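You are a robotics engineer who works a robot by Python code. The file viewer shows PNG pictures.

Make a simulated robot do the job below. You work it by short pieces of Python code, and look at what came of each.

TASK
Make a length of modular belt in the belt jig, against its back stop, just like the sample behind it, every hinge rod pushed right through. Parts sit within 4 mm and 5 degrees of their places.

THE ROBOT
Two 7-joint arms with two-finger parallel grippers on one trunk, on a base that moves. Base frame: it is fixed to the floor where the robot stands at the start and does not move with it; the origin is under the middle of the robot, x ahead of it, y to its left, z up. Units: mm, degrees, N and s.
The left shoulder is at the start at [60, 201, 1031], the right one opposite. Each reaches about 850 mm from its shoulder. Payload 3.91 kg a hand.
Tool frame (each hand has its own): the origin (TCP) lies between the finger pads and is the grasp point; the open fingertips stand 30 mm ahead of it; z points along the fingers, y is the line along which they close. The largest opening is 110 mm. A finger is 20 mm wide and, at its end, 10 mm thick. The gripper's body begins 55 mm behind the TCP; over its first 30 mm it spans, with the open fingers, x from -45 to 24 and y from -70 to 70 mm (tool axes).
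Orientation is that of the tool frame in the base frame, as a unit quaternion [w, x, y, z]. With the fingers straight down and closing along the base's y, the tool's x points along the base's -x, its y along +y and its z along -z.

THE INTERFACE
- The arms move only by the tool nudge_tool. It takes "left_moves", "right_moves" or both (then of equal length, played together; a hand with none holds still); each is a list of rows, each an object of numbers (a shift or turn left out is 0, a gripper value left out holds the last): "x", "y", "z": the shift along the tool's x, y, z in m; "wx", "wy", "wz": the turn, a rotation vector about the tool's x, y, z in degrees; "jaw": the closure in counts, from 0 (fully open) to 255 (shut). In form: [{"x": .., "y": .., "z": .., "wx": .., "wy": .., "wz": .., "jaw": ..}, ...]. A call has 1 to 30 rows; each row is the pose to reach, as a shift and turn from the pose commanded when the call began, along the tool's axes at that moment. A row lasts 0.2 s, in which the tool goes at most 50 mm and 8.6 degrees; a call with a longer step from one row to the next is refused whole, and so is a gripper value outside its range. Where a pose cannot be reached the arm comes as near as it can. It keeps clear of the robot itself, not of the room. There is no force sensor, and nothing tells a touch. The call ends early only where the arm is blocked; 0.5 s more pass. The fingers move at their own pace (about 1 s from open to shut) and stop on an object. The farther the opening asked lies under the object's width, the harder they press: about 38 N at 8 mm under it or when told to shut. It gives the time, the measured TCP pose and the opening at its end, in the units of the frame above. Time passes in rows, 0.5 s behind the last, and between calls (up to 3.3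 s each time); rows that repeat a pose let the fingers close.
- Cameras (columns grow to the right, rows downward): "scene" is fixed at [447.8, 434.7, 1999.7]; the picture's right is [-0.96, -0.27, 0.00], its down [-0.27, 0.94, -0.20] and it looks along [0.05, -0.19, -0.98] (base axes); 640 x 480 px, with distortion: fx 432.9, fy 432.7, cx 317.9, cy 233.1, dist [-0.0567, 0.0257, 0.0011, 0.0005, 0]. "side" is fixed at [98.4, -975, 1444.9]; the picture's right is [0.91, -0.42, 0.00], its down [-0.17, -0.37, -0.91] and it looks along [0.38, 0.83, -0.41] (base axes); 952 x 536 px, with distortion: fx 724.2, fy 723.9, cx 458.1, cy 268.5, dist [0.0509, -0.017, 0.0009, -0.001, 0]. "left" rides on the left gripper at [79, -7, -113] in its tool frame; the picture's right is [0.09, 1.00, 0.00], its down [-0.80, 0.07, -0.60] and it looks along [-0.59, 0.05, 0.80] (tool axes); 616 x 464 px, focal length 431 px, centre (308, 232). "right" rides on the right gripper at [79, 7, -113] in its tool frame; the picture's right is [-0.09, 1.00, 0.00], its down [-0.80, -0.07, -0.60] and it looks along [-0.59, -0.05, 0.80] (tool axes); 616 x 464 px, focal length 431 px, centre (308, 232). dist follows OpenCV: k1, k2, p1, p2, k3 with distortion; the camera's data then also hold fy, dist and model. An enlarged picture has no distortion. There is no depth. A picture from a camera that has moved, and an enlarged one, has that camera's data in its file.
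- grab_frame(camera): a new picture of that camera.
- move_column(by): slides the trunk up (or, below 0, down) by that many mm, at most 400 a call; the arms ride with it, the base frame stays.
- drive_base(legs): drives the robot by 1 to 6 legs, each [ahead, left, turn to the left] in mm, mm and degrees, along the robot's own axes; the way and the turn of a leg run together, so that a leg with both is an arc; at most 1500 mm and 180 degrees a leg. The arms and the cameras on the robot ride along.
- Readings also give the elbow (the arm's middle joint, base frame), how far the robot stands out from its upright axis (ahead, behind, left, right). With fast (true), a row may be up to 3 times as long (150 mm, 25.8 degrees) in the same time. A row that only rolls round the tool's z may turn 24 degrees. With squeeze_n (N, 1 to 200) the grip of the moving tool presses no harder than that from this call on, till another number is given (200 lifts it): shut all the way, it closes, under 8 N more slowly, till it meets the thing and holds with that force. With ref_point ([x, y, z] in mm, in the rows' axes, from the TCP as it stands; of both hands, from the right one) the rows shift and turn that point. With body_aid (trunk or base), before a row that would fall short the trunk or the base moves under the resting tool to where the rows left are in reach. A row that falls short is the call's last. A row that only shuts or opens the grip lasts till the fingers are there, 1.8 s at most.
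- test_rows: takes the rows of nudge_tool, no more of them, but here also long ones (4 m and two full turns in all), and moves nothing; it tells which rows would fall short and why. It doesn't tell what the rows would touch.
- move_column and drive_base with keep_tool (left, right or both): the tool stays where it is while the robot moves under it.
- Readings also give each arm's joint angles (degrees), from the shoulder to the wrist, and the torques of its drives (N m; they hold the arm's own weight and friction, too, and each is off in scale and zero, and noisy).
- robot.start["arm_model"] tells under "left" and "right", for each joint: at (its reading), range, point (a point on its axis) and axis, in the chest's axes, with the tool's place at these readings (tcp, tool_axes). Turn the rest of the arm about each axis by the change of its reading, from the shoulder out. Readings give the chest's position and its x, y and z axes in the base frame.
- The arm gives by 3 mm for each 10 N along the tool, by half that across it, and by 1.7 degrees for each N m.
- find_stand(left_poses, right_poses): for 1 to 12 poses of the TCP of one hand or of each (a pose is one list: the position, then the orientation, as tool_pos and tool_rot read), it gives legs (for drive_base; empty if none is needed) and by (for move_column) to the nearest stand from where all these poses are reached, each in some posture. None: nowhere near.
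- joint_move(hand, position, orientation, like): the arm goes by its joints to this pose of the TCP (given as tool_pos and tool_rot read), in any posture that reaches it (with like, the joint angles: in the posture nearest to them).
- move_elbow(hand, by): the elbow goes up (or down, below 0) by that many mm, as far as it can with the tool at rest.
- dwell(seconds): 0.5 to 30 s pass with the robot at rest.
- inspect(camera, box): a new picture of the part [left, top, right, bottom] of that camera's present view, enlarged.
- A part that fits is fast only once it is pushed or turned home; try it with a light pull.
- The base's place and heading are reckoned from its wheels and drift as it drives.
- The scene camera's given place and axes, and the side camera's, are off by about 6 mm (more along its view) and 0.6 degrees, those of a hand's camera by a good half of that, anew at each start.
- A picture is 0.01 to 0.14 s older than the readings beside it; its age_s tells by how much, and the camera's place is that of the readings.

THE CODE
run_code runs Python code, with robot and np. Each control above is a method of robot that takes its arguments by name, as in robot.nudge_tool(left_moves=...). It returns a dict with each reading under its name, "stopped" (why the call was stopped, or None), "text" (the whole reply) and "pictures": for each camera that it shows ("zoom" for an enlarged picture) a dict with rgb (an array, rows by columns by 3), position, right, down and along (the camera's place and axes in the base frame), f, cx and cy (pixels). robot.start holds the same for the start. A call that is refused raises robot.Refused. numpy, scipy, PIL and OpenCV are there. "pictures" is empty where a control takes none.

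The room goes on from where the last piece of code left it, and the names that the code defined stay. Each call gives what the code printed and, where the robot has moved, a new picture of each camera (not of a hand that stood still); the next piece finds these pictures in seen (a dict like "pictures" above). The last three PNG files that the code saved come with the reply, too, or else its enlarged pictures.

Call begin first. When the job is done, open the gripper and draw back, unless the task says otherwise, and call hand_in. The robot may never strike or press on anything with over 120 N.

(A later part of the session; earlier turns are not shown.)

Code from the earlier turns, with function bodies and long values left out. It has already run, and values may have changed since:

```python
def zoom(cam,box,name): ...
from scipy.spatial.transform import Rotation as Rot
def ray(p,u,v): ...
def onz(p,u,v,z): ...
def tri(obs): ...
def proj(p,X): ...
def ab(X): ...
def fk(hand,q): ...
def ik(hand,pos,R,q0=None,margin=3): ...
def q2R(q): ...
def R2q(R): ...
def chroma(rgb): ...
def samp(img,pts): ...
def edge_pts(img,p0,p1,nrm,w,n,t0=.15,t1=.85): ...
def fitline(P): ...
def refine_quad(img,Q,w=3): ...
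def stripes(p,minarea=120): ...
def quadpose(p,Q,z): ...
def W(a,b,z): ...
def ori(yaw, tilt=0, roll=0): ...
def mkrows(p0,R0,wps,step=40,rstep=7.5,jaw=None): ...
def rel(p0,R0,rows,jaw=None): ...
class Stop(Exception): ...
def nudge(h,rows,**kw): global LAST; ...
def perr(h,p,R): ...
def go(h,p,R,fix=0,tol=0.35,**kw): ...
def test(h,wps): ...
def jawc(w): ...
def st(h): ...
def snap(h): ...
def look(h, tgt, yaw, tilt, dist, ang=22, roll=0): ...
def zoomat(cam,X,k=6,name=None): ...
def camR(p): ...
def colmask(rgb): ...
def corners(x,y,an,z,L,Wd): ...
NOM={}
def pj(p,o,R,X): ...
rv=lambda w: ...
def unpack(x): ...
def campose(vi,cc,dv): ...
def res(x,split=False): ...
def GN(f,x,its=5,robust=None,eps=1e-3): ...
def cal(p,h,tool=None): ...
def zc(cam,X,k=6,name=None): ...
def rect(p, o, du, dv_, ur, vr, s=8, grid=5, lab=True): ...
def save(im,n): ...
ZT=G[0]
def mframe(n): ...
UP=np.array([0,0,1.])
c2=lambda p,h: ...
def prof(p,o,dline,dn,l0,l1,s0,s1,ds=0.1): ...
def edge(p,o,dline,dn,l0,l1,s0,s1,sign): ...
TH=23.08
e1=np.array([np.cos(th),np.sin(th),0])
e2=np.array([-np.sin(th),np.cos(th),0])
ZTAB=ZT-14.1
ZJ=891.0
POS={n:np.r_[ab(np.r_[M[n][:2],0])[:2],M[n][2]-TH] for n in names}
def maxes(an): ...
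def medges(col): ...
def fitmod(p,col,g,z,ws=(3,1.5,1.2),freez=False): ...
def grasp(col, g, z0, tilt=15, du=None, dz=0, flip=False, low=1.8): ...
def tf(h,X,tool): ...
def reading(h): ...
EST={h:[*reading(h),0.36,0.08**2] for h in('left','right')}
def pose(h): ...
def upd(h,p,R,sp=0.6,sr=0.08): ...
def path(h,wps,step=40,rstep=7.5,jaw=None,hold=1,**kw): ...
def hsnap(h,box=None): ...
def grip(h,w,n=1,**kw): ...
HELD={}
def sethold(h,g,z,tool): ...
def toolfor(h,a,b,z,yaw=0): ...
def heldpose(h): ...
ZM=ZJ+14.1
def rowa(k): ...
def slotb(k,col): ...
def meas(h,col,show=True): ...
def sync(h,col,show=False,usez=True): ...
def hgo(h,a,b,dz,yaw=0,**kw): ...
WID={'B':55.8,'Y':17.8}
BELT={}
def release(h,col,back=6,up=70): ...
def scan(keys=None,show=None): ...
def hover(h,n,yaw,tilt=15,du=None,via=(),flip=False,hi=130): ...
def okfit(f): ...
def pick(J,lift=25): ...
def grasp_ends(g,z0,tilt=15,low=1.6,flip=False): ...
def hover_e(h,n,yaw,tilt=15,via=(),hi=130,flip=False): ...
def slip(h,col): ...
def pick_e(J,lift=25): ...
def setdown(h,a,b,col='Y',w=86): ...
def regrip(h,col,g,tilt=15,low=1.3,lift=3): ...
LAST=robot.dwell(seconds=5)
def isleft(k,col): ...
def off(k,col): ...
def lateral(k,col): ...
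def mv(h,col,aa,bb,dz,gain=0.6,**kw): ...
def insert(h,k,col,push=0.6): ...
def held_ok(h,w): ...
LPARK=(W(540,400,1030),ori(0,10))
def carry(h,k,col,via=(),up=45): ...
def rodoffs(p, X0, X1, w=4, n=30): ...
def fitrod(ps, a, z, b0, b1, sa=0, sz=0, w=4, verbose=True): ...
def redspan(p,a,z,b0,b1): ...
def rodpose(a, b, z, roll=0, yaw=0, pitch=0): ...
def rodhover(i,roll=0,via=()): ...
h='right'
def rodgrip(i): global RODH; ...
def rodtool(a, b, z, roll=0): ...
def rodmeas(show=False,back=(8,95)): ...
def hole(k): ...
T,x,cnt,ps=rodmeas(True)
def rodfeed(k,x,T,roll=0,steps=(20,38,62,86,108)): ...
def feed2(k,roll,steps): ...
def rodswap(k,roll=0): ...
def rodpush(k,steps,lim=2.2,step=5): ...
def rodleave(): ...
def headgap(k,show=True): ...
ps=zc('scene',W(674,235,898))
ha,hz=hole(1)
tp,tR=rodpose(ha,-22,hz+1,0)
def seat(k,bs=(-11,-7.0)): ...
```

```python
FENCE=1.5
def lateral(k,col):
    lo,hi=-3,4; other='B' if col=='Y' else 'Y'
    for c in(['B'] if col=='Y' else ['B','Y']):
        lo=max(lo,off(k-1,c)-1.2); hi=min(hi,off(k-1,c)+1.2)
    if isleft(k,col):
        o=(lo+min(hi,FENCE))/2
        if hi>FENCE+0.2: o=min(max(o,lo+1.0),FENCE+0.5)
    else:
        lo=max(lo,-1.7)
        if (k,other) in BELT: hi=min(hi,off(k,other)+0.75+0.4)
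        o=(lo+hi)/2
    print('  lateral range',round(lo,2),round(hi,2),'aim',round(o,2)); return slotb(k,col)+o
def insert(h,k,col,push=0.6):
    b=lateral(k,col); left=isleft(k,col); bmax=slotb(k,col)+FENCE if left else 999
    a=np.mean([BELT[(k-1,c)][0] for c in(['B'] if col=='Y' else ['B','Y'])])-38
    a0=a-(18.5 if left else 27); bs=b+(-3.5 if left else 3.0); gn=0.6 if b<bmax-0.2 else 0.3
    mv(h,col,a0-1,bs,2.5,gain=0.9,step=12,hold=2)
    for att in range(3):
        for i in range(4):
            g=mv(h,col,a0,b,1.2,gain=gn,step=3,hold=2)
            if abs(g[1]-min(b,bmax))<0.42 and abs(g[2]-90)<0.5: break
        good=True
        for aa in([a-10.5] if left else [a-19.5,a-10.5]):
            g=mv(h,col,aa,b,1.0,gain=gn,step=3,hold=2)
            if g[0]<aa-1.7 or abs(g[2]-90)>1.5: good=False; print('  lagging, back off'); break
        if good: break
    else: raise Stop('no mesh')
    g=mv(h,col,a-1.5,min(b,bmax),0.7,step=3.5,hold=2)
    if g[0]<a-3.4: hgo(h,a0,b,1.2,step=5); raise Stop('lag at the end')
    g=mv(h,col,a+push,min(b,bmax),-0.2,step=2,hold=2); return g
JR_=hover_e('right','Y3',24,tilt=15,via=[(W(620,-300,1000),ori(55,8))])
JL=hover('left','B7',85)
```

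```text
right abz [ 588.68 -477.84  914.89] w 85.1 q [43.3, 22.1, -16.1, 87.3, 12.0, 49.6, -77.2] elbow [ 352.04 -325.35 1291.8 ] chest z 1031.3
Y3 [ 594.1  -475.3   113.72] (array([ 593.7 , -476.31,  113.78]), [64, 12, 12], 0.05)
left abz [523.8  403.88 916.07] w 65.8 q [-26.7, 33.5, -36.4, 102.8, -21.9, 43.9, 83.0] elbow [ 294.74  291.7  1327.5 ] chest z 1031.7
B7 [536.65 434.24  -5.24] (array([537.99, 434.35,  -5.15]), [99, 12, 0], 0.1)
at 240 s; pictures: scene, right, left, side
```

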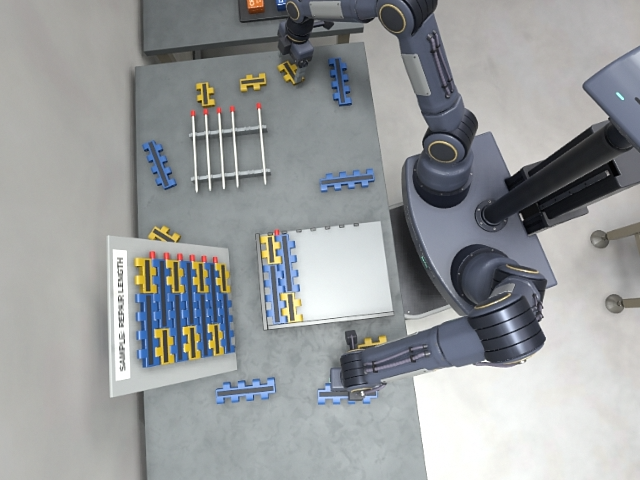

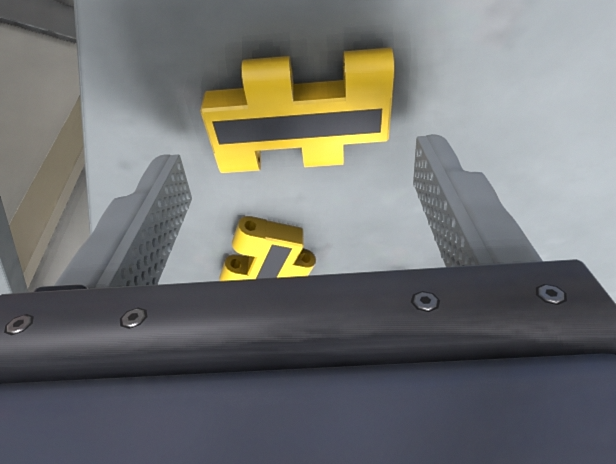

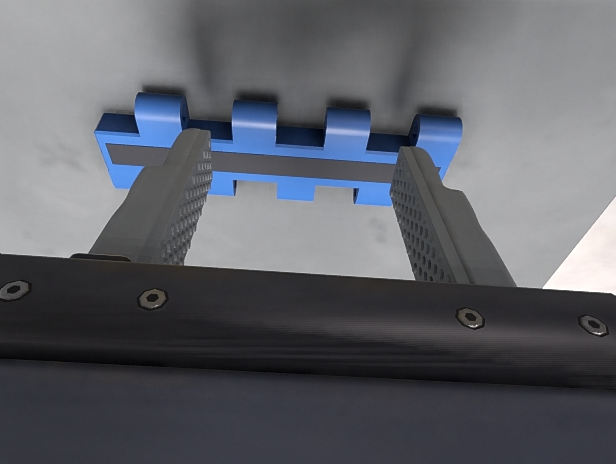

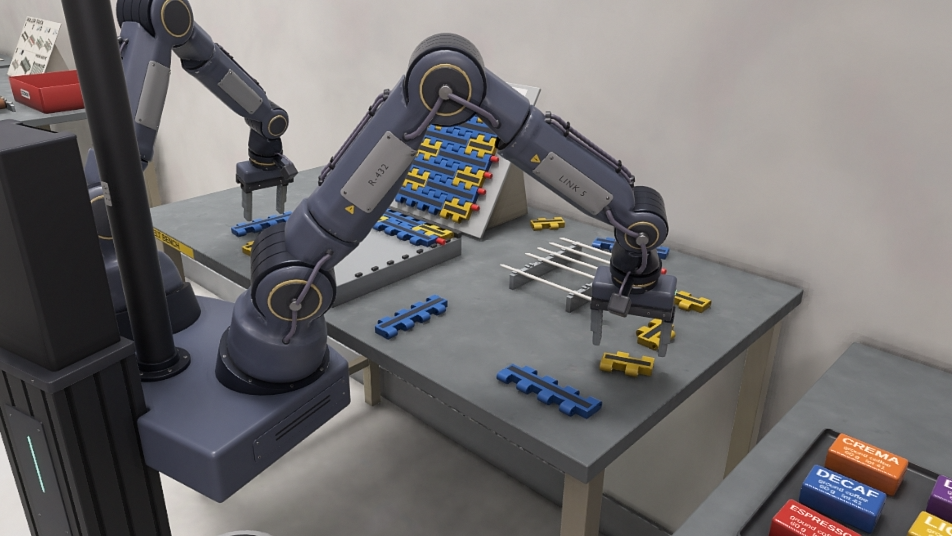

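```python
h='left'; pick(JL); print(HELD[h][0])
go(h,*toolfor(h,570,410,ZT+25),step=20,rstep=5); held_ok(h,55.8); slip(h,'B')
carry(h,3,'B'); sync(h,'B',True)
```

```text
down err [-0.02  0.05  0.05] [ 1.03 -0.69  0.06]
  width 54.9 (array([537.77, 434.07,  -5.22]), [84, 12, 0], 0.13)
  lifted slip (array([-0.02, -0.25,  0.36]), [20, 0, 0]) 45.5
[-25.06  -9.72  26.69]
Traceback (most recent call last):
  File "code44", line 3, in <module>
    go(h,*toolfor(h,570,410,ZT+25),step=20,rstep=5); held_ok(h,55.8); slip(h,'B')
                                                     ~~~~~~~^^^^^^^^
  File "code31", line 3, in held_ok
    def held_ok(h,w): assert abs(LAST[h+'_gripper_width']-w)<3.5,('lost',LAST[h+'_gripper_width'])
                             ^^^^^^^^^^^^^^^^^^^^^^^^^^^^^^^^^^^
AssertionError: ('lost', 45.5)
at 248 s; pictures: scene, left, side
```

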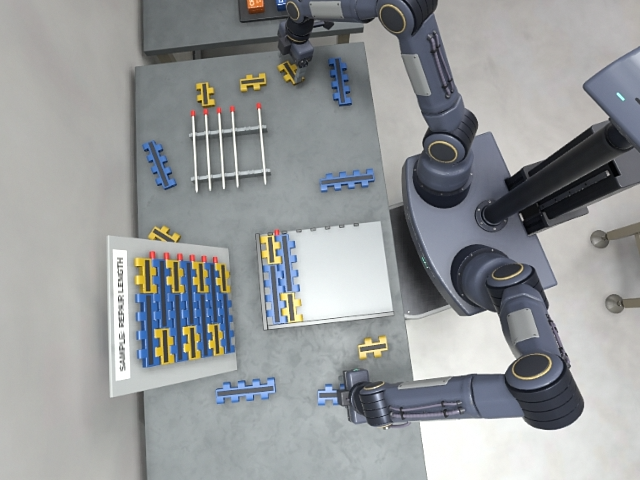

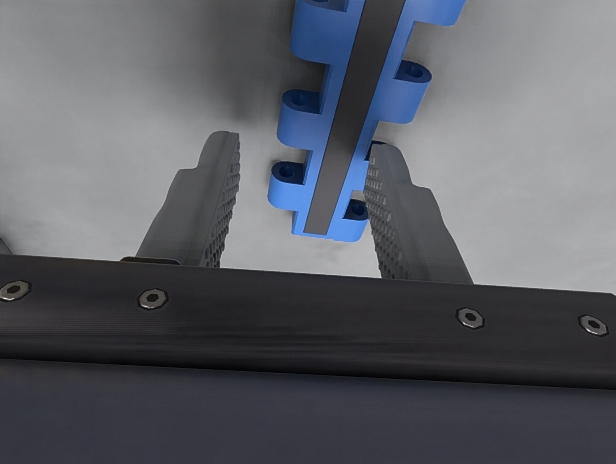

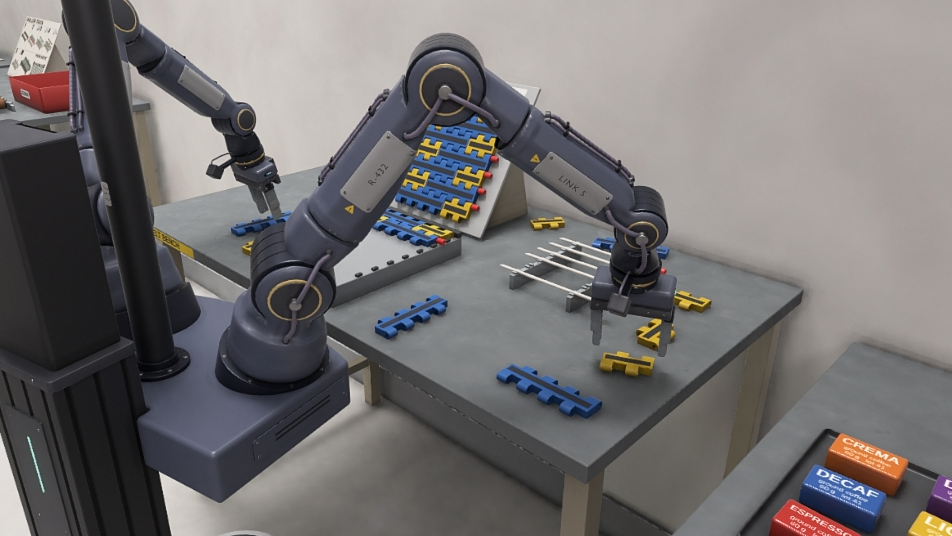

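```python
p0,R0=pose(h); go(h,p0+UP*90-e1*110,R0,jaw=jawc(64))
def locate(n,g=None,z=None):
    z=ZT if z is None else z; g=POS[n] if g is None else g; ps=zc('scene',W(g[0],g[1],z)); best=None
    for col,Q in stripes(ps,400):
        c,an,L,Wd=quadpose(ps,Q,z)
        if col==n[0] and abs(L-(143.7 if col=='B' else 67.7))<2 and np.hypot(*(ab(c)[:2]-g[:2]))<45: best=fitmod(ps,col,(*ab(c)[:2],an-TH),z)
    print(n,'was',g,'now',best)
    if best is not None: POS[n]=best[0]
    return best
locate('B7'); locate('Y7')
def grasp_tips(g,z0,tilt=0,low=1.0):
    # g[2]: forward direction of the hand = along the module's long axis
    f,lf=maxes(g[2]); t=np.radians(tilt); T=W(g[0],g[1],z0+low+10*abs(np.sin(t)))+f*(4*np.tan(t)); R=ori(g[2],tilt); return T-R[:,2]*30,R
def hover_t(h,n,yaw,tilt=0,via=(),hi=110):
    g=POS[n]; yw=g[2]+180*np.round((yaw-g[2])/180); gp,gR=grasp_tips((g[0],g[1],yw),ZTAB,tilt)
    wps=list(via)+[(gp+UP*hi,gR)]; t=test(h,wps+[(gp,gR)])
    if 'every row' not in t: print(t); raise Stop(t)
    path(h,wps,jaw=jawc(64),hold=0); go(h,gp+UP*30,gR,step=25,hold=2); st(h)
    print(n,g,fitmod(hsnap(h),'B',g,ZT)); return dict(h=h,n=n,yw=yw,tilt=tilt)
def pick_t(J,lift=12):
    h,n=J['h'],J['n']; g=POS[n]
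    f=fitmod(hsnap(h),'B',g,ZT); gg=(f[0]+g)/2 if okfit(f) else g
    assert np.linalg.norm(gg[:2]-g[:2])<3
    gp,gR=grasp_tips((gg[0],gg[1],J['yw']),ZTAB,J['tilt'])
    go(h,gp+UP*6,gR,step=10,hold=1); hsnap(h); e=go(h,gp,gR,step=3,hold=2); print('  down err',e[0]); assert e[0][2]<2.0
    w=grip(h,41,2); f0=fitmod(hsnap(h),'B',gg,ZT); T0=pose(h); print('  width',w,f0); assert abs(w-52)<3.5
    g1=gg.copy()
    if f0 is not None and f0[1][0]>15: g1[2]=f0[0][2]
    d,n_=maxes(J['yw']+(g1[2]-g[2])); c=W(g1[0],g1[1],ZT); c=c+n_*((T0[0]-c)@n_)
    if J.get('rev'): d,n_=-d,-n_
    HELD[h]=(T0[1].T@(c-T0[0]),T0[1].T@np.array([d,n_,UP]).T)
    go(h,T0[0]+UP*lift,T0[1],step=5,hold=1); slip(h,'B'); held_ok(h,52)
JL=hover_t('left','B7',-5,via=[(W(520,430,1000),ori(-5,0))]); pick_t(JL); zc('scene',pose(h)[0],name='a.png')
```

```text
B7 was [536.65 434.24  -5.24] now (array([536.96, 436.16,  -4.93]), [140, 11, 12], 0.11)
Y7 was [458.71 327.93   1.66] now (array([458.66, 328.07,   1.59]), [64, 12, 12], 0.07)
left abz [537.13 436.71 912.11] w 63.6 q [8.8, 31.4, -1.8, 91.2, -22.8, 56.0, -14.8] elbow [ 280.81  393.19 1293.1 ] chest z 1031.6
B7 [536.96 436.16  -4.93] (array([536.98, 436.37,  -4.99]), [119, 0, 0], 0.06)
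  down err [ 0.02 -0.26 -0.11]
  width 51.0 (array([536.94, 435.97,  -4.57]), [98, 0, 0], 0.09)
  slip (array([0.02, 0.27, 0.02]), [98, 0, 0]) w 51.0
at 257 s; pictures: scene, left, side, a.png
```

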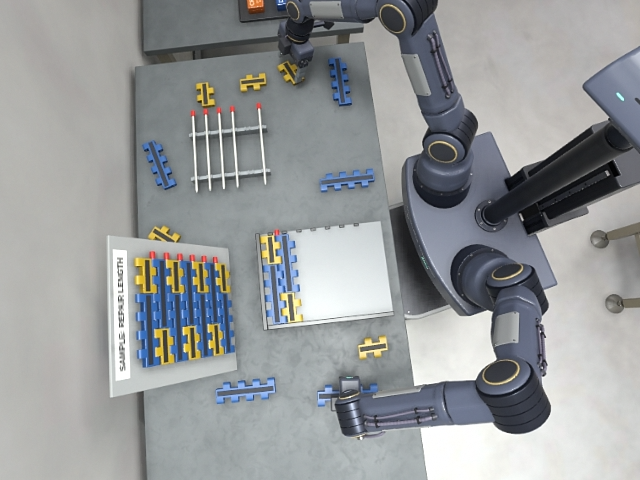

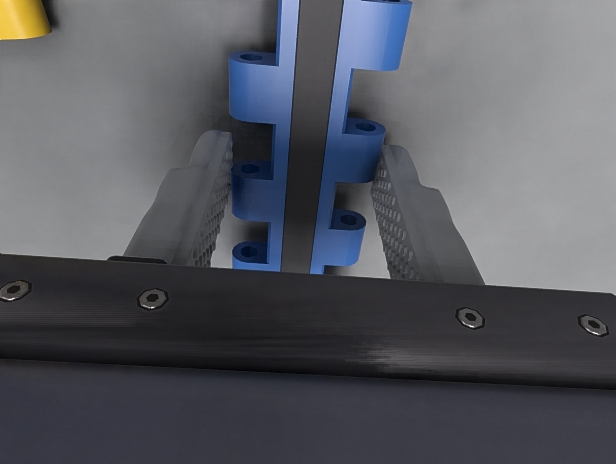

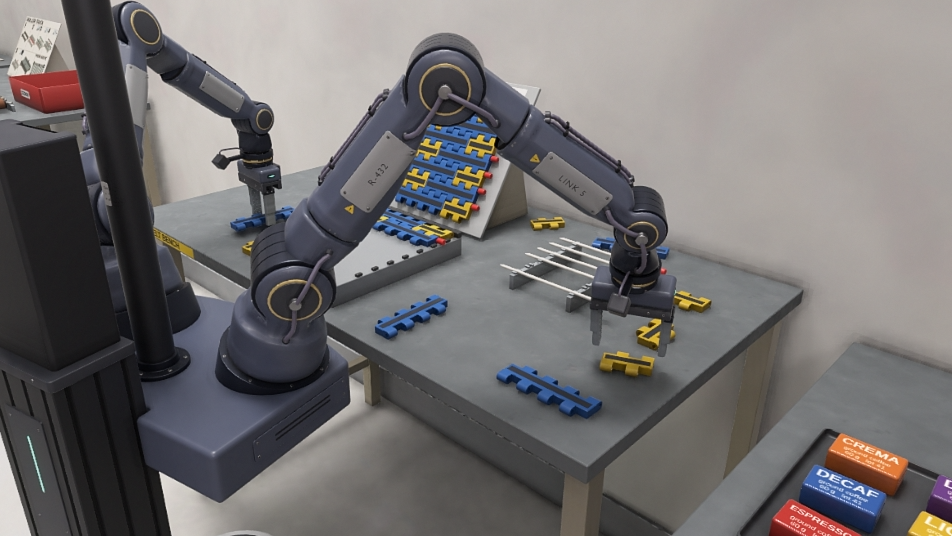

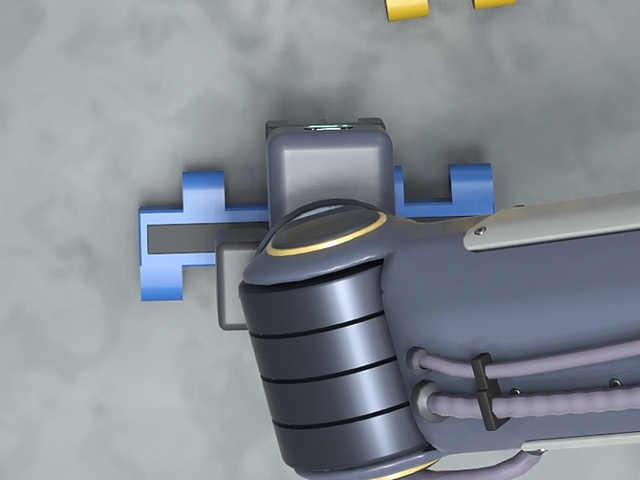

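```python
go(h,*toolfor(h,590,420,ZT+18),step=15,rstep=5); held_ok(h,52); slip(h,'B')
def carry_t(h,a,b,via=(),z=28):
    X,yw=heldpose(h); p0,R0=pose(h); go(h,p0+UP*(ZM+z-X[2]),R0,step=15,hold=0); held_ok(h,52)
    path(h,list(via)+[toolfor(h,a,b,ZM+z)],step=22,rstep=4.5); held_ok(h,52); slip(h,'B')
def setdown(h,a,b,col='Y'):
    hgo(h,a,b,6,step=10,hold=2); hsnap(h); hgo(h,a,b,-0.2,step=3,hold=2); grip(h,86 if col=='Y' else 62,2)
    p,R=pose(h); go(h,p+UP*26,R,step=10,hold=0)
carry_t(h,rowa(3)-42,157); setdown(h,rowa(3)-42,157,'B'); st(h)
def grasp(col,g,z0,tilt=15,du=None,dz=0,flip=False,low=1.8,gap=1.2):
    f,lf=maxes(g[2]); du=(-9.5 if col=='B' else 9.5) if du is None else du; t=np.radians(tilt)
    T=W(g[0],g[1],z0+dz+low+10*np.sin(t))-lf*du+f*(-11.4-gap-10*np.cos(t))
    R=ori(g[2],tilt) if not flip else ori(g[2]+180,-tilt)
    return T-R[:,2]*30,R
def regrip(h,col,g,tilt=12,low=0.6):
    g=np.array(g,float); gp,gR=grasp(col,(g[0],g[1],g[2]-90),ZJ,tilt,low=low)
    go(h,gp+UP*30,gR,step=20,jaw=jawc(WID[col]+10),hold=4)
    ps=zc('scene',W(g[0],g[1],ZM)); fs=fitmod(ps,col,g,ZM,ws=(5,3,1.5,1.2)); fh=fitmod(hsnap(h),col,g,ZM,ws=(5,3,1.5,1.2)); print('  regrip',g,'scene',fs,'hand',fh,LAST[h+'_gripper_width'])
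    c=[f[0] for f in(fs,fh) if okfit(f)]; assert c and np.linalg.norm(c[0][:2]-c[-1][:2])<3.5
    g=np.mean(c,0); assert abs(LAST[h+'_gripper_width']-WID[col]-10)<2.5
    gp,gR=grasp(col,(g[0],g[1],g[2]-90),ZJ,tilt,low=low); go(h,gp+UP*14-e1*0.8,gR,step=10,hold=2); hsnap(h)
    path(h,[(gp-e1*0.8+UP*3,gR),(gp,gR)],step=4,hold=2); hsnap(h); e=perr(h,gp,gR); assert e[0][2]<2.0,e
    w=grip(h,WID[col]-10,2); f0=fitmod(hsnap(h),col,g,ZM); T0=pose(h); print('  width',w,f0,e[0]); assert abs(w-WID[col])<3.5
    sethold(h,f0[0] if okfit(f0) else g,ZM,T0); print('  in tool',HELD[h][0])
    go(h,T0[0]+UP*1.5,T0[1],step=3,hold=1); slip(h,col); held_ok(h,WID[col])
regrip(h,'B',(rowa(3)-42,157,90)); sync(h,'B',True)
```

```text
slip (array([ 0.27, -0.  ,  0.09]), [98, 0, 0]) w 51.0
  slip (array([ 0.28, -0.  ,  0.12]), [98, 0, 0]) w 51.0
left abz [575.63 156.89 947.62] w 61.8 q [-11.9, 41.8, 20.7, 89.9, -34.4, 65.1, -54.4] elbow [ 342.66  324.55 1286.9 ] chest z 1030.6
  regrip [575. 157.  90.] scene (array([576.32, 156.78,  90.28]), [121, 12, 12], 0.11) hand (array([574.39, 157.67,  90.28]), [96, 2, 12], 0.06) 65.8
  width 55.0 (array([574.76, 157.56,  89.96]), [86, 0, 12], 0.11) [0.43 0.22 0.28]
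  in tool [-23.5   -9.22  23.62]
  slip (array([-0.  ,  0.02, -0.02]), [86, 0, 12]) w 55.0
  sync [575.55 157.25  90.15] [122, 12, 12] z 1.57 dz side -0.0 was [574.62 157.61] 1.57
at 277 s; pictures: scene, left, side, a.png, b.png
```

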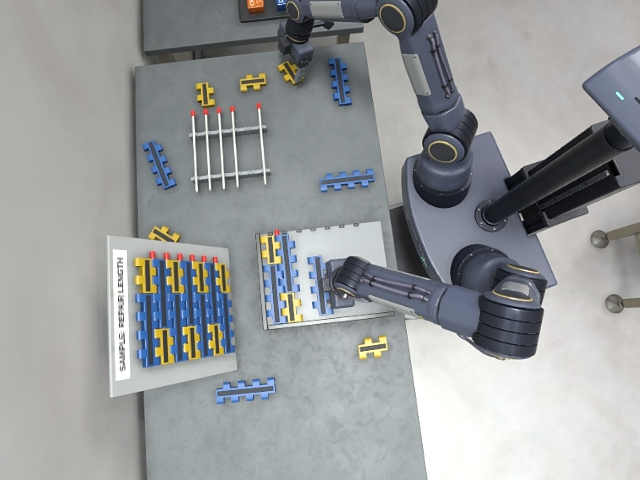

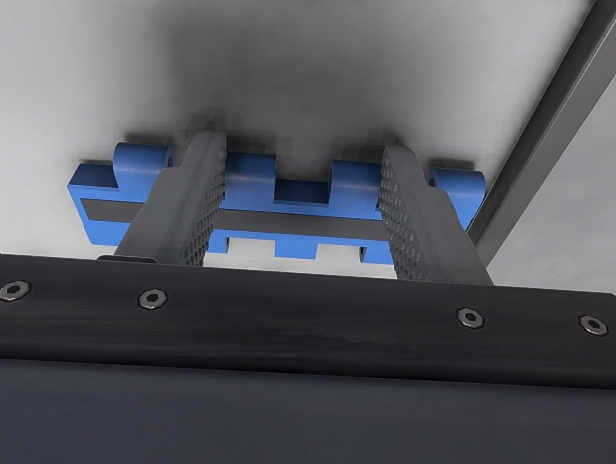

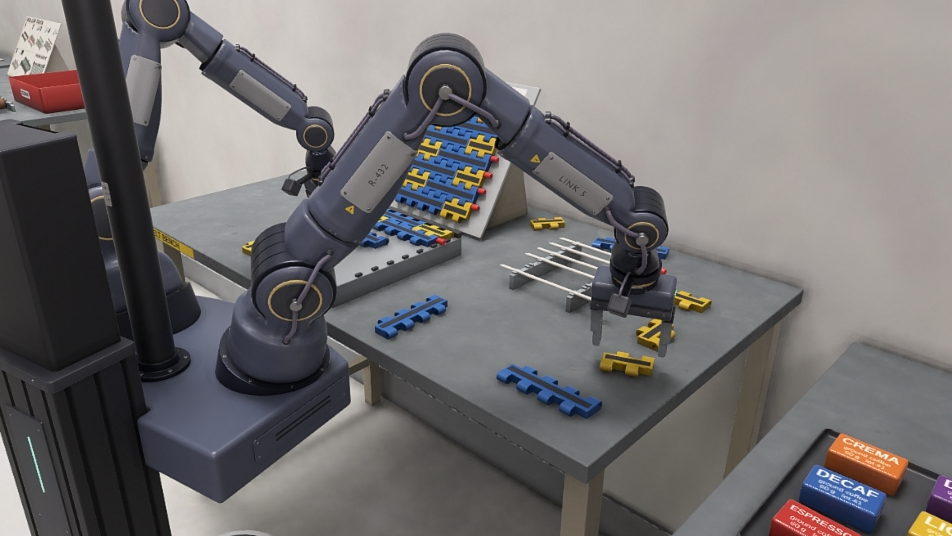

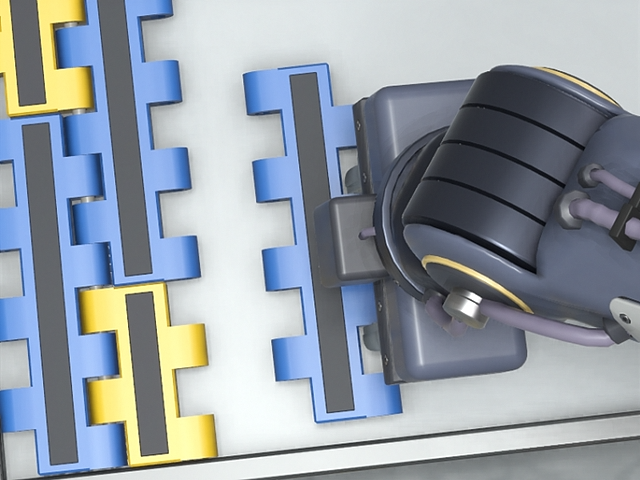

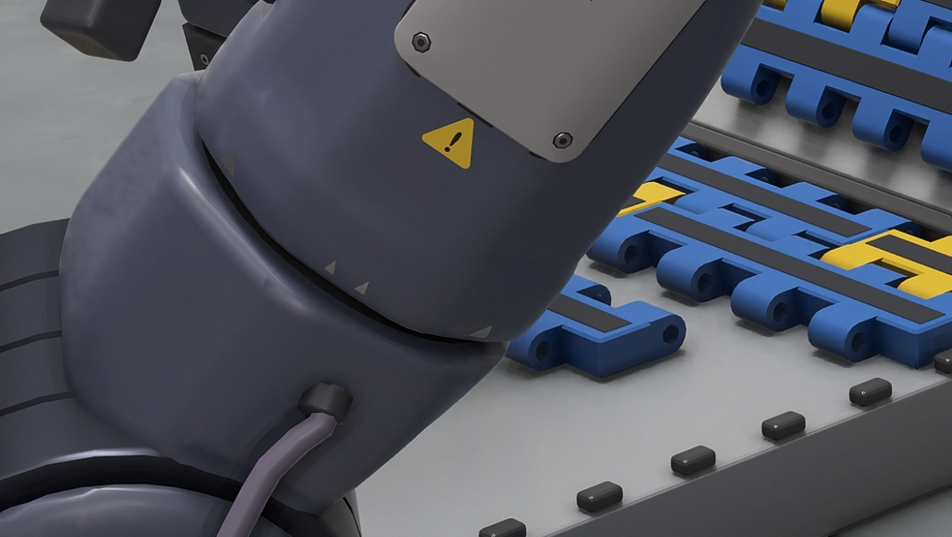

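```python
insert(h,3,'B'); release(h,'B'); go('left',*LPARK); scan([(2,'B'),(2,'Y'),(3,'B')],show=(630,127))
```

```text
lateral range 1.0 2.67 aim 2.0
  sync [596.95 163.41  90.2 ] [121, 12, 12] z 2.03 dz side -0.12 was [596.81 163.68] 2.11
  sync [598.79 166.55  89.97] [121, 12, 12] z 1.48 dz side 0.43 was [597.99 166.97] 1.18
  sync [606.28 166.45  90.  ] [121, 12, 12] z 1.07 dz side -0.15 was [606.26 166.75] 1.18
  sync [616.01 166.46  89.98] [118, 12, 12] z 0.34 dz side -0.41 was [615.18 166.37] 0.63
  sync [617.12 166.48  89.98] [121, 12, 12] z 0.36 dz side 0.14 was [615.52 167.51] 0.26
(2, 'B') (array([-0.11,  2.2 ,  0.1 ]), [140, 12, 12])
(2, 'Y') (array([-0.05,  1.49,  0.09]), [63, 12, 12])
(3, 'B') (array([ 0.18,  1.37, -0.05]), [140, 12, 12])
at 286 s; pictures: scene, left, side, a.png
```

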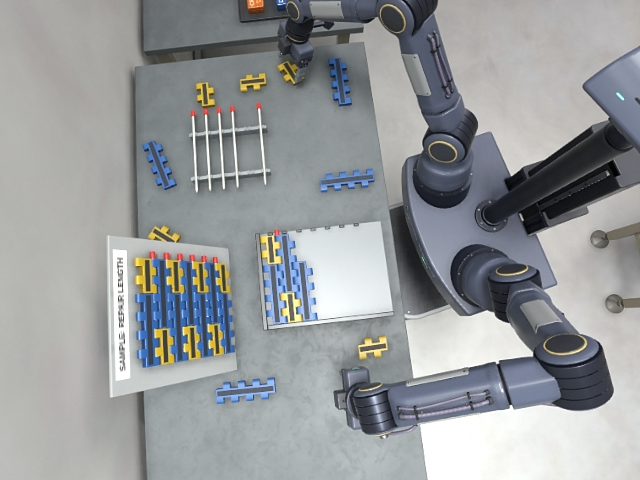

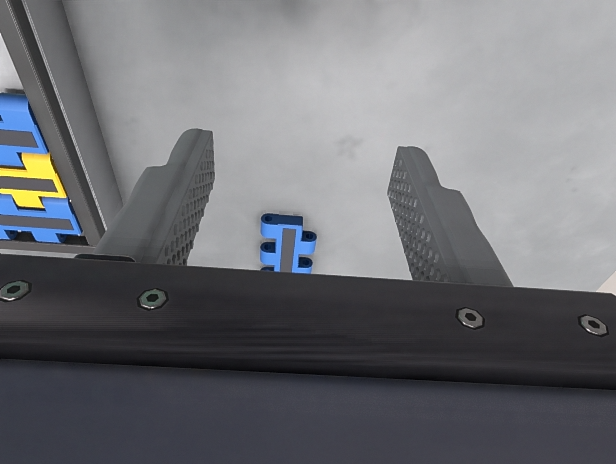

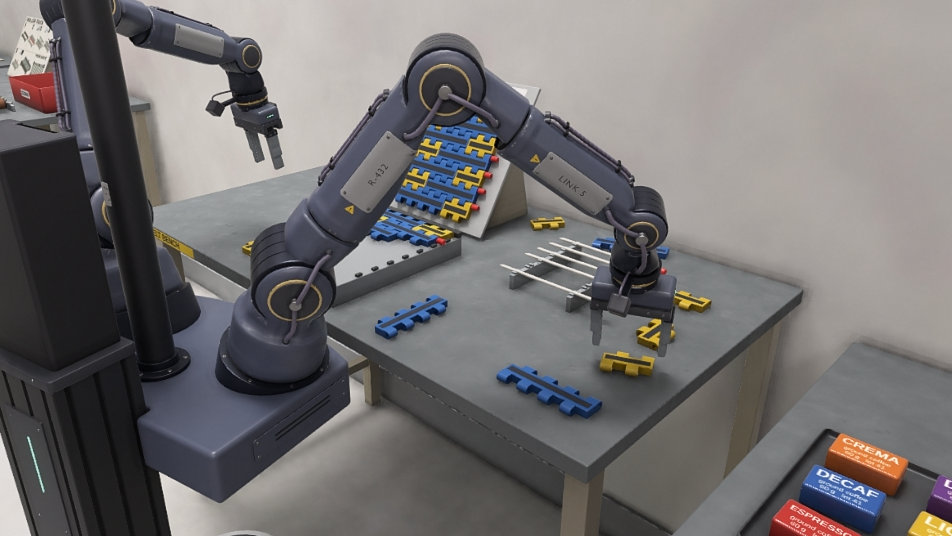

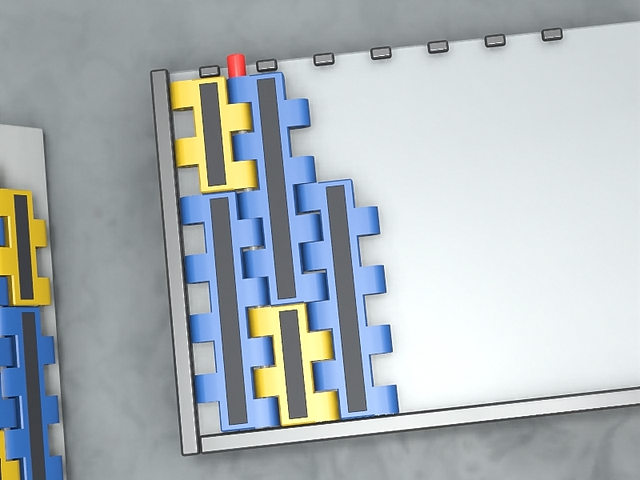

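```python
h='right'
def carry_e(h,a,b,via=(),z=28):
    X,yw=heldpose(h); p0,R0=pose(h); go(h,p0+UP*(ZM+z-X[2]),R0,step=15,hold=0); held_ok(h,74.8)
    path(h,list(via)+[toolfor(h,a,b,ZM+z)],step=25,rstep=4.5); held_ok(h,74.8); slip(h,'Y')
pick_e(JR_); carry_e(h,rowa(3)-46,70); setdown(h,rowa(3)-46,70); regrip(h,'Y',(rowa(3)-46,70,90)); g=sync(h,'Y',True); assert g is not None
insert(h,3,'Y'); release(h,'Y'); go(h,W(640,-120,1000),ori(40,5)); scan([(2,'B'),(2,'Y'),(3,'B'),(3,'Y')],show=(630,127))
```

```text
down err [ 0.    0.46 -0.19]
  width 73.7 (array([ 593.93, -475.17,  114.07]), [64, 12, 12], 0.05)
  slip (array([-0.02,  0.05,  0.  ]), [64, 12, 12]) w 73.7
  slip (array([-0.99,  0.36, -0.36]), [64, 8, 5]) w 73.6
  regrip [571.  70.  90.] scene (array([573.21,  69.79,  90.53]), [54, 12, 8], 0.09) hand (array([573.39,  69.05,  90.27]), [41, 12, 0], 0.12) 27.9
  width 16.7 (array([573.23,  69.97,  90.23]), [33, 12, 0], 0.15) [-0.09  0.39  0.18]
  in tool [-24.44   9.55  23.45]
  slip (array([-0.03, -0.03, -0.06]), [33, 12, 0]) w 16.7
  sync [573.81  69.6   90.42] [52, 12, 4] z 1.76 dz side 0.5 was [573.42  69.9 ] 1.41
  lateral range 1.0 2.52 aim 1.76
  sync [587.95  55.43  90.4 ] [52, 12, 3] z 2.36 dz side 0.11 was [588.53  55.65] 2.28
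  sync [589.95  53.78  89.9 ] [52, 12, 2] z 1.64 dz side 0.81 was [589.81  52.73] 1.07
  sync [590.6   53.35  89.93] [52, 12, 2] z 1.2 dz side 0.05 was [590.14  52.79] 1.16
  sync [589.88  52.86  89.91] [52, 12, 2] z 1.63 dz side 0.5 was [590.1   52.74] 1.28
  sync [597.33  52.49  89.91] [52, 12, 1] z 0.71 dz side -0.06 was [597.34  52.7 ] 0.75
  sync [606.36  52.87  89.95] [52, 12, 0] z 1.18 dz side 0.47 was [606.49  52.65] 0.85
  sync [615.27  52.61  89.94] [52, 12, 0] z 0.8 dz side 0.38 was [615.47  52.77] 0.54
  sync [617.21  52.88  89.93] [52, 12, 0] z 0.12 dz side 0.18 was [617.42  52.67] -0.01
(2, 'B') (array([0.24, 2.2 , 0.  ]), [140, 12, 12])
(2, 'Y') (array([-0.05,  1.49,  0.09]), [64, 12, 12])
(3, 'B') (array([ 0.2 ,  1.41, -0.06]), [140, 12, 12])
(3, 'Y') (array([ 0.55,  1.73, -0.15]), [64, 12, 12])
at 320 s; pictures: scene, right, side, b.png, a.png
```

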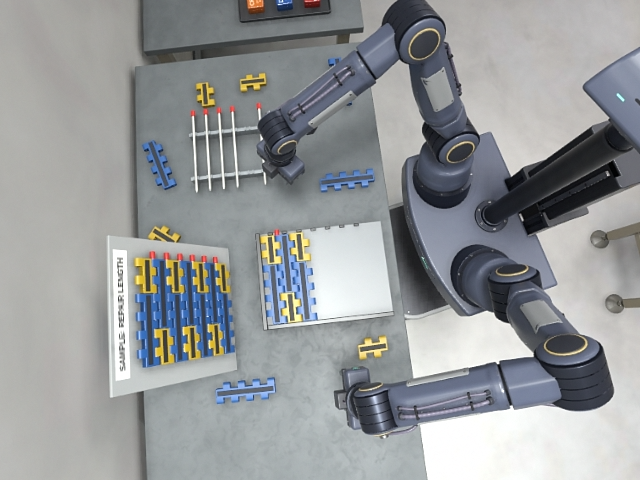

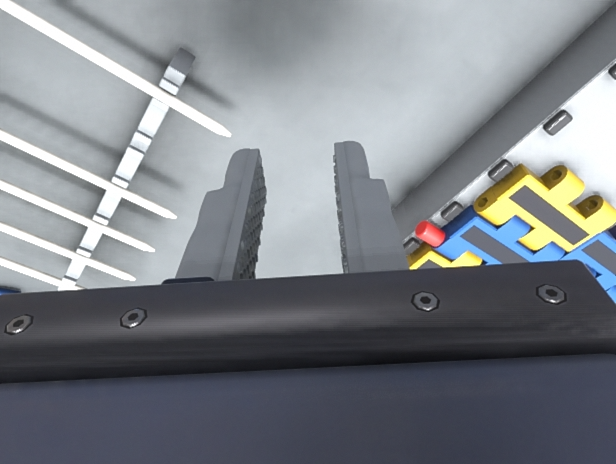

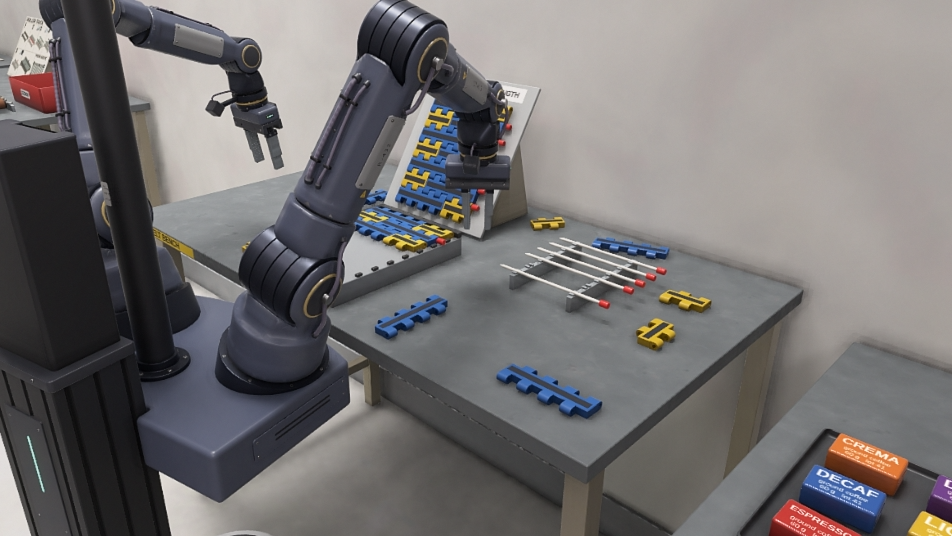

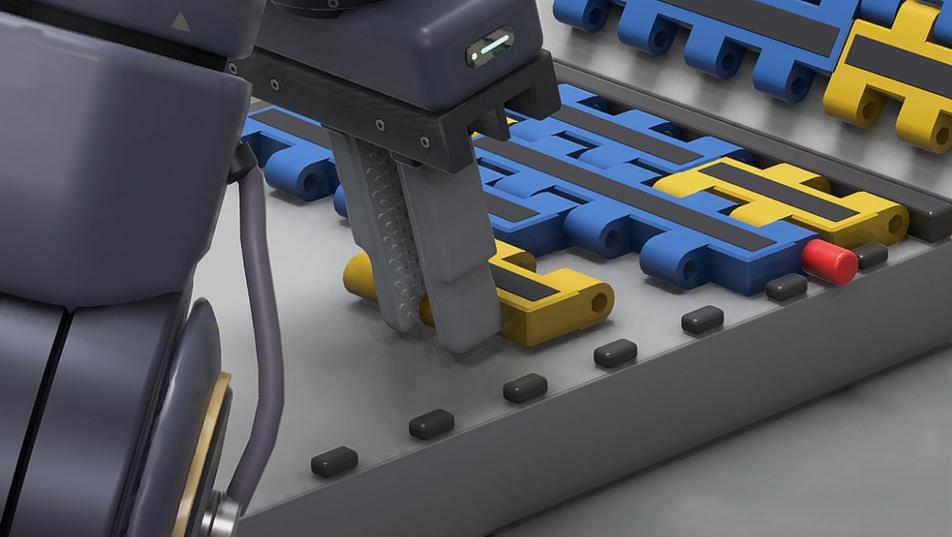

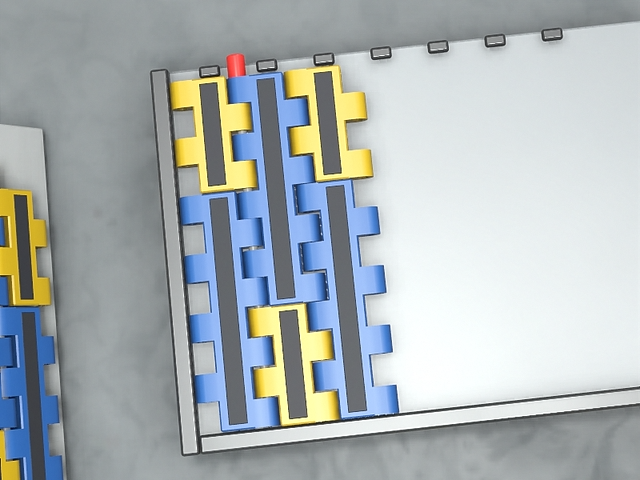

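```python
def rodfetch(i,k,roll,via=()):
    global T,x
    rodhover(i,roll,via); rodgrip(i); ha,hz=hole(k)
    path(h,[rodtool(ha,-110,hz+22,roll if k>3 else 0),rodtool(ha,-60,hz+12,roll if k>3 else 0)],step=25,rstep=4,hold=0); assert 2.5<LAST['right_gripper_width']<8
    go(h,*rodtool(ha,-12,hz,roll if k>3 else 0),step=15,hold=2); T,x,cnt,ps=rodmeas(True); st(h); print('  hole',ha,hz)
    assert cnt[0]>10 and cnt[1]>8 and abs(x[0]-ha)<2.5 and abs(x[1]-hz)<2.5 and abs(np.degrees(x[2]))<0.7 and abs(np.degrees(x[3])+0.4)<0.9
rodfetch(5,2,12)
```

```text
right abz [ 877.83 -251.65  907.22] w 21.8 q [20.1, 60.5, 9.7, 33.1, -27.4, 69.9, -90.7] elbow [ 524.93 -248.69 1151.7 ] chest z 1030.9
(array([-0.08,  0.35, -0.16]), array([ 0.29,  0.27, -0.06]))
  rod width 4.3
  rod in tool {'tip': array([-119.86,    0.  ,   24.52]), 'd': array([-1.  ,  0.  ,  0.01])}
  rod a 637.12 z 897.58 yaw 0.03 pitch -0.14 [30, 23] dia [5.8, 5.9]
  pred tip [637.07 -12.13 897.58] yaw/pitch [ 0.06 -0.09] meas tip a,z [637.12 897.56]
right abz [ 636.88 -132.11  921.55] w 4.3 q [10.3, 28.3, 8.9, 98.7, -29.5, 55.7, -62.9] elbow [ 401.12 -251.48 1302.9 ] chest z 1030.7
  hole 636.5502931853292 897.95
at 331 s; pictures: scene, right, side, a.png, b.png
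```

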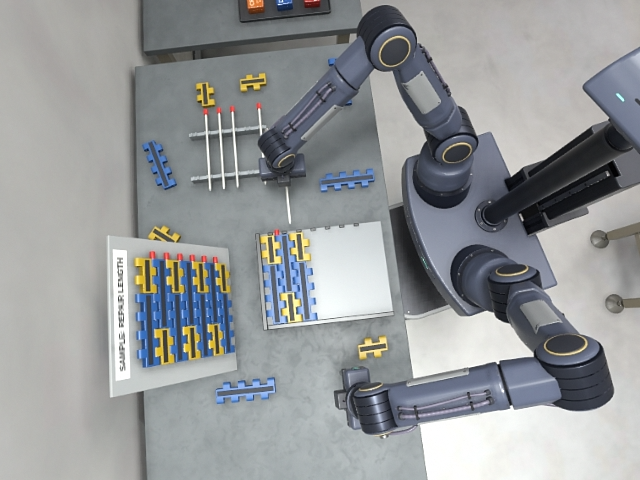

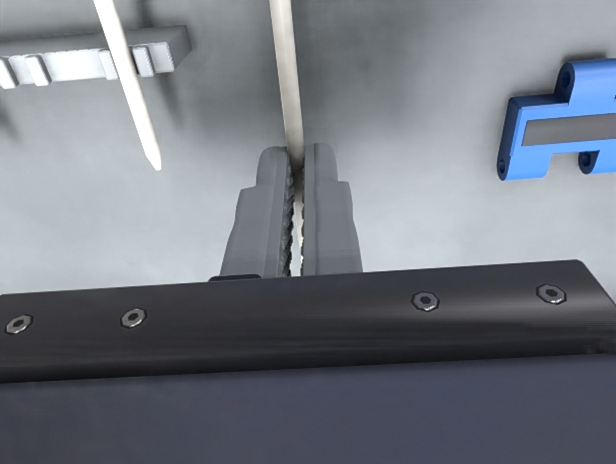

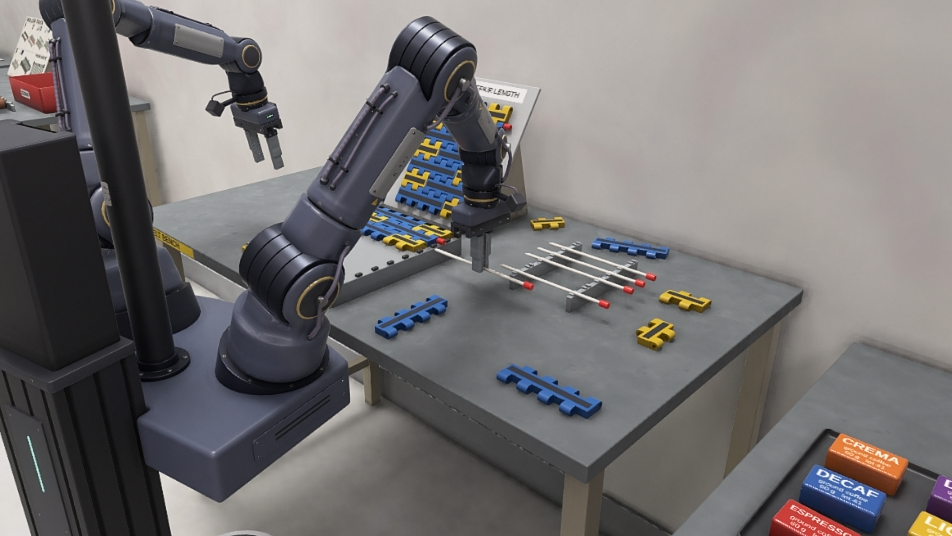

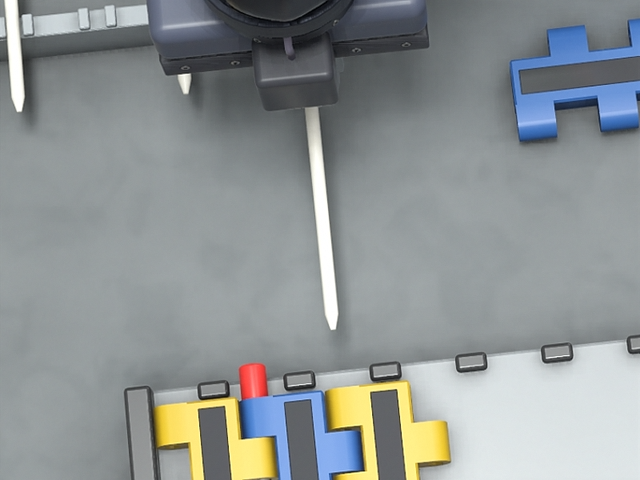

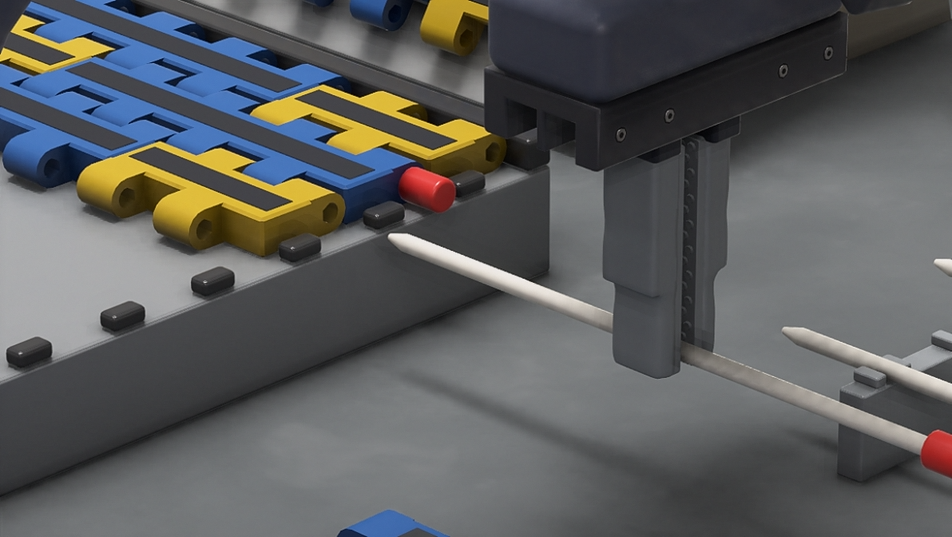

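```python
def rodswap(k,roll=0):
    ha,hz=hole(k); grip(h,18,2); tp,tR=pose(h); go(h,tp+UP*24,tR,step=10,hold=0)
    pp,pR=rodpose(ha,108-243.5-10-10,hz+1.0,0)
    go(h,pp+UP*24,pR,step=25,rstep=4,jaw=255,hold=3); hsnap(h)
    pd=zc('scene',W(ha,-110,hz)); r=redspan(pd,ha,hz-1,-160,-95); pd=zc('side',W(ha,-110,hz)); r2=redspan(pd,ha,hz-1,-160,-95); print('  head',r,r2,'w',LAST['right_gripper_width'])
    assert any(q is not None and abs(q[1]+116.5)<5 for q in(r,r2))
    go(h,pp,pR,step=8,hold=2)
def edgeb(k):
    key=(k+1,'B' if k%2 else 'Y'); return BELT[key][1]-(75.6 if key[1]=='B' else 37.6)
def rodrest(k,roll=0):
    rodfeed(k,x,T,roll); rodswap(k); rodpush(k,(-130,-110,-90,-70,-52,-35,-20.5))
    keys=[(k,'B'),(k,'Y'),(k+1,'B'),(k+1,'Y')]; scan(keys[2:]); rodpush(k,(edgeb(k)-26-1.5,edgeb(k)-26+0.8),lim=4,step=2); rodleave(); scan(keys); headgap(k)
rodrest(2)
```

```text
tip b 20 err [-0.1  -0.19  0.14] [-0.14  0.21 -0.08] read [-0.77 -0.62  0.07]
  tip b 38 err [-0.03 -0.57  0.03] [-0.16  0.17 -0.05] read [ 0.06 -1.36  0.07]
  tip b 62 err [ 0.1  -0.11  0.34] [-0.08 -0.11 -0.09] read [-0.15  0.16 -0.03]
  tip b 86 err [-0.15  0.13  0.  ] [-0.07 -0.1  -0.07] read [-0.95  0.31 -1.13]
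  tip b 108 err [ 0.21  0.06 -0.08] [-0.08 -0.08 -0.11] read [ 0.04  0.28 -0.13]
  head (np.float64(-135.4), np.float64(-119.8)) (np.float64(-134.7), np.float64(-117.2)) w 0.2
  push b -130 err [-0.09  0.46 -0.31] read [-0.81  0.3  -1.05]
  push b -110 err [-0.22  0.39  0.14] read [-0.38  1.2   0.25]
  push b -90 err [0.12 0.18 0.09] read [ 0.28  0.6  -0.75]
  push b -70 err [ 0.11  0.21 -0.08] read [-0.29  0.95 -0.85]
  push b -52 err [-0.06  0.   -0.09] read [ 0.15  0.05 -0.15]
  push b -35 err [ 0.34 -0.06  0.17] read [0.25 0.39 0.95]
  push b -20.5 err [-0.13 -0.36 -0.04] read [-0.73 -0.86 -0.45]
(3, 'B') (array([0.38, 1.43, 0.2 ]), [140, 12, 12])
(3, 'Y') (array([ 0.24,  1.97, -0.11]), [64, 12, 12])
  push b -12.126203201679985 err [-0.01  0.08 -0.18] read [-0.65 -0.33 -0.35]
  push b -9.826203201679984 err [-0.02 -0.12  0.19] read [-0.18 -0.01  0.15]
(2, 'B') (array([ 0.18,  2.27, -0.03]), [140, 12, 12])
(2, 'Y') (array([-0.01,  1.49,  0.05]), [64, 12, 12])
(3, 'B') (array([0.27, 1.44, 0.08]), [140, 12, 12])
(3, 'Y') (array([0.19, 2.03, 0.36]), [64, 12, 12])
  rod 2 head (np.float64(0.1), np.float64(14.4)) belt edge 15.4 head end to edge 15.3
at 360 s; pictures: scene, right, side, a.png, b.png
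```

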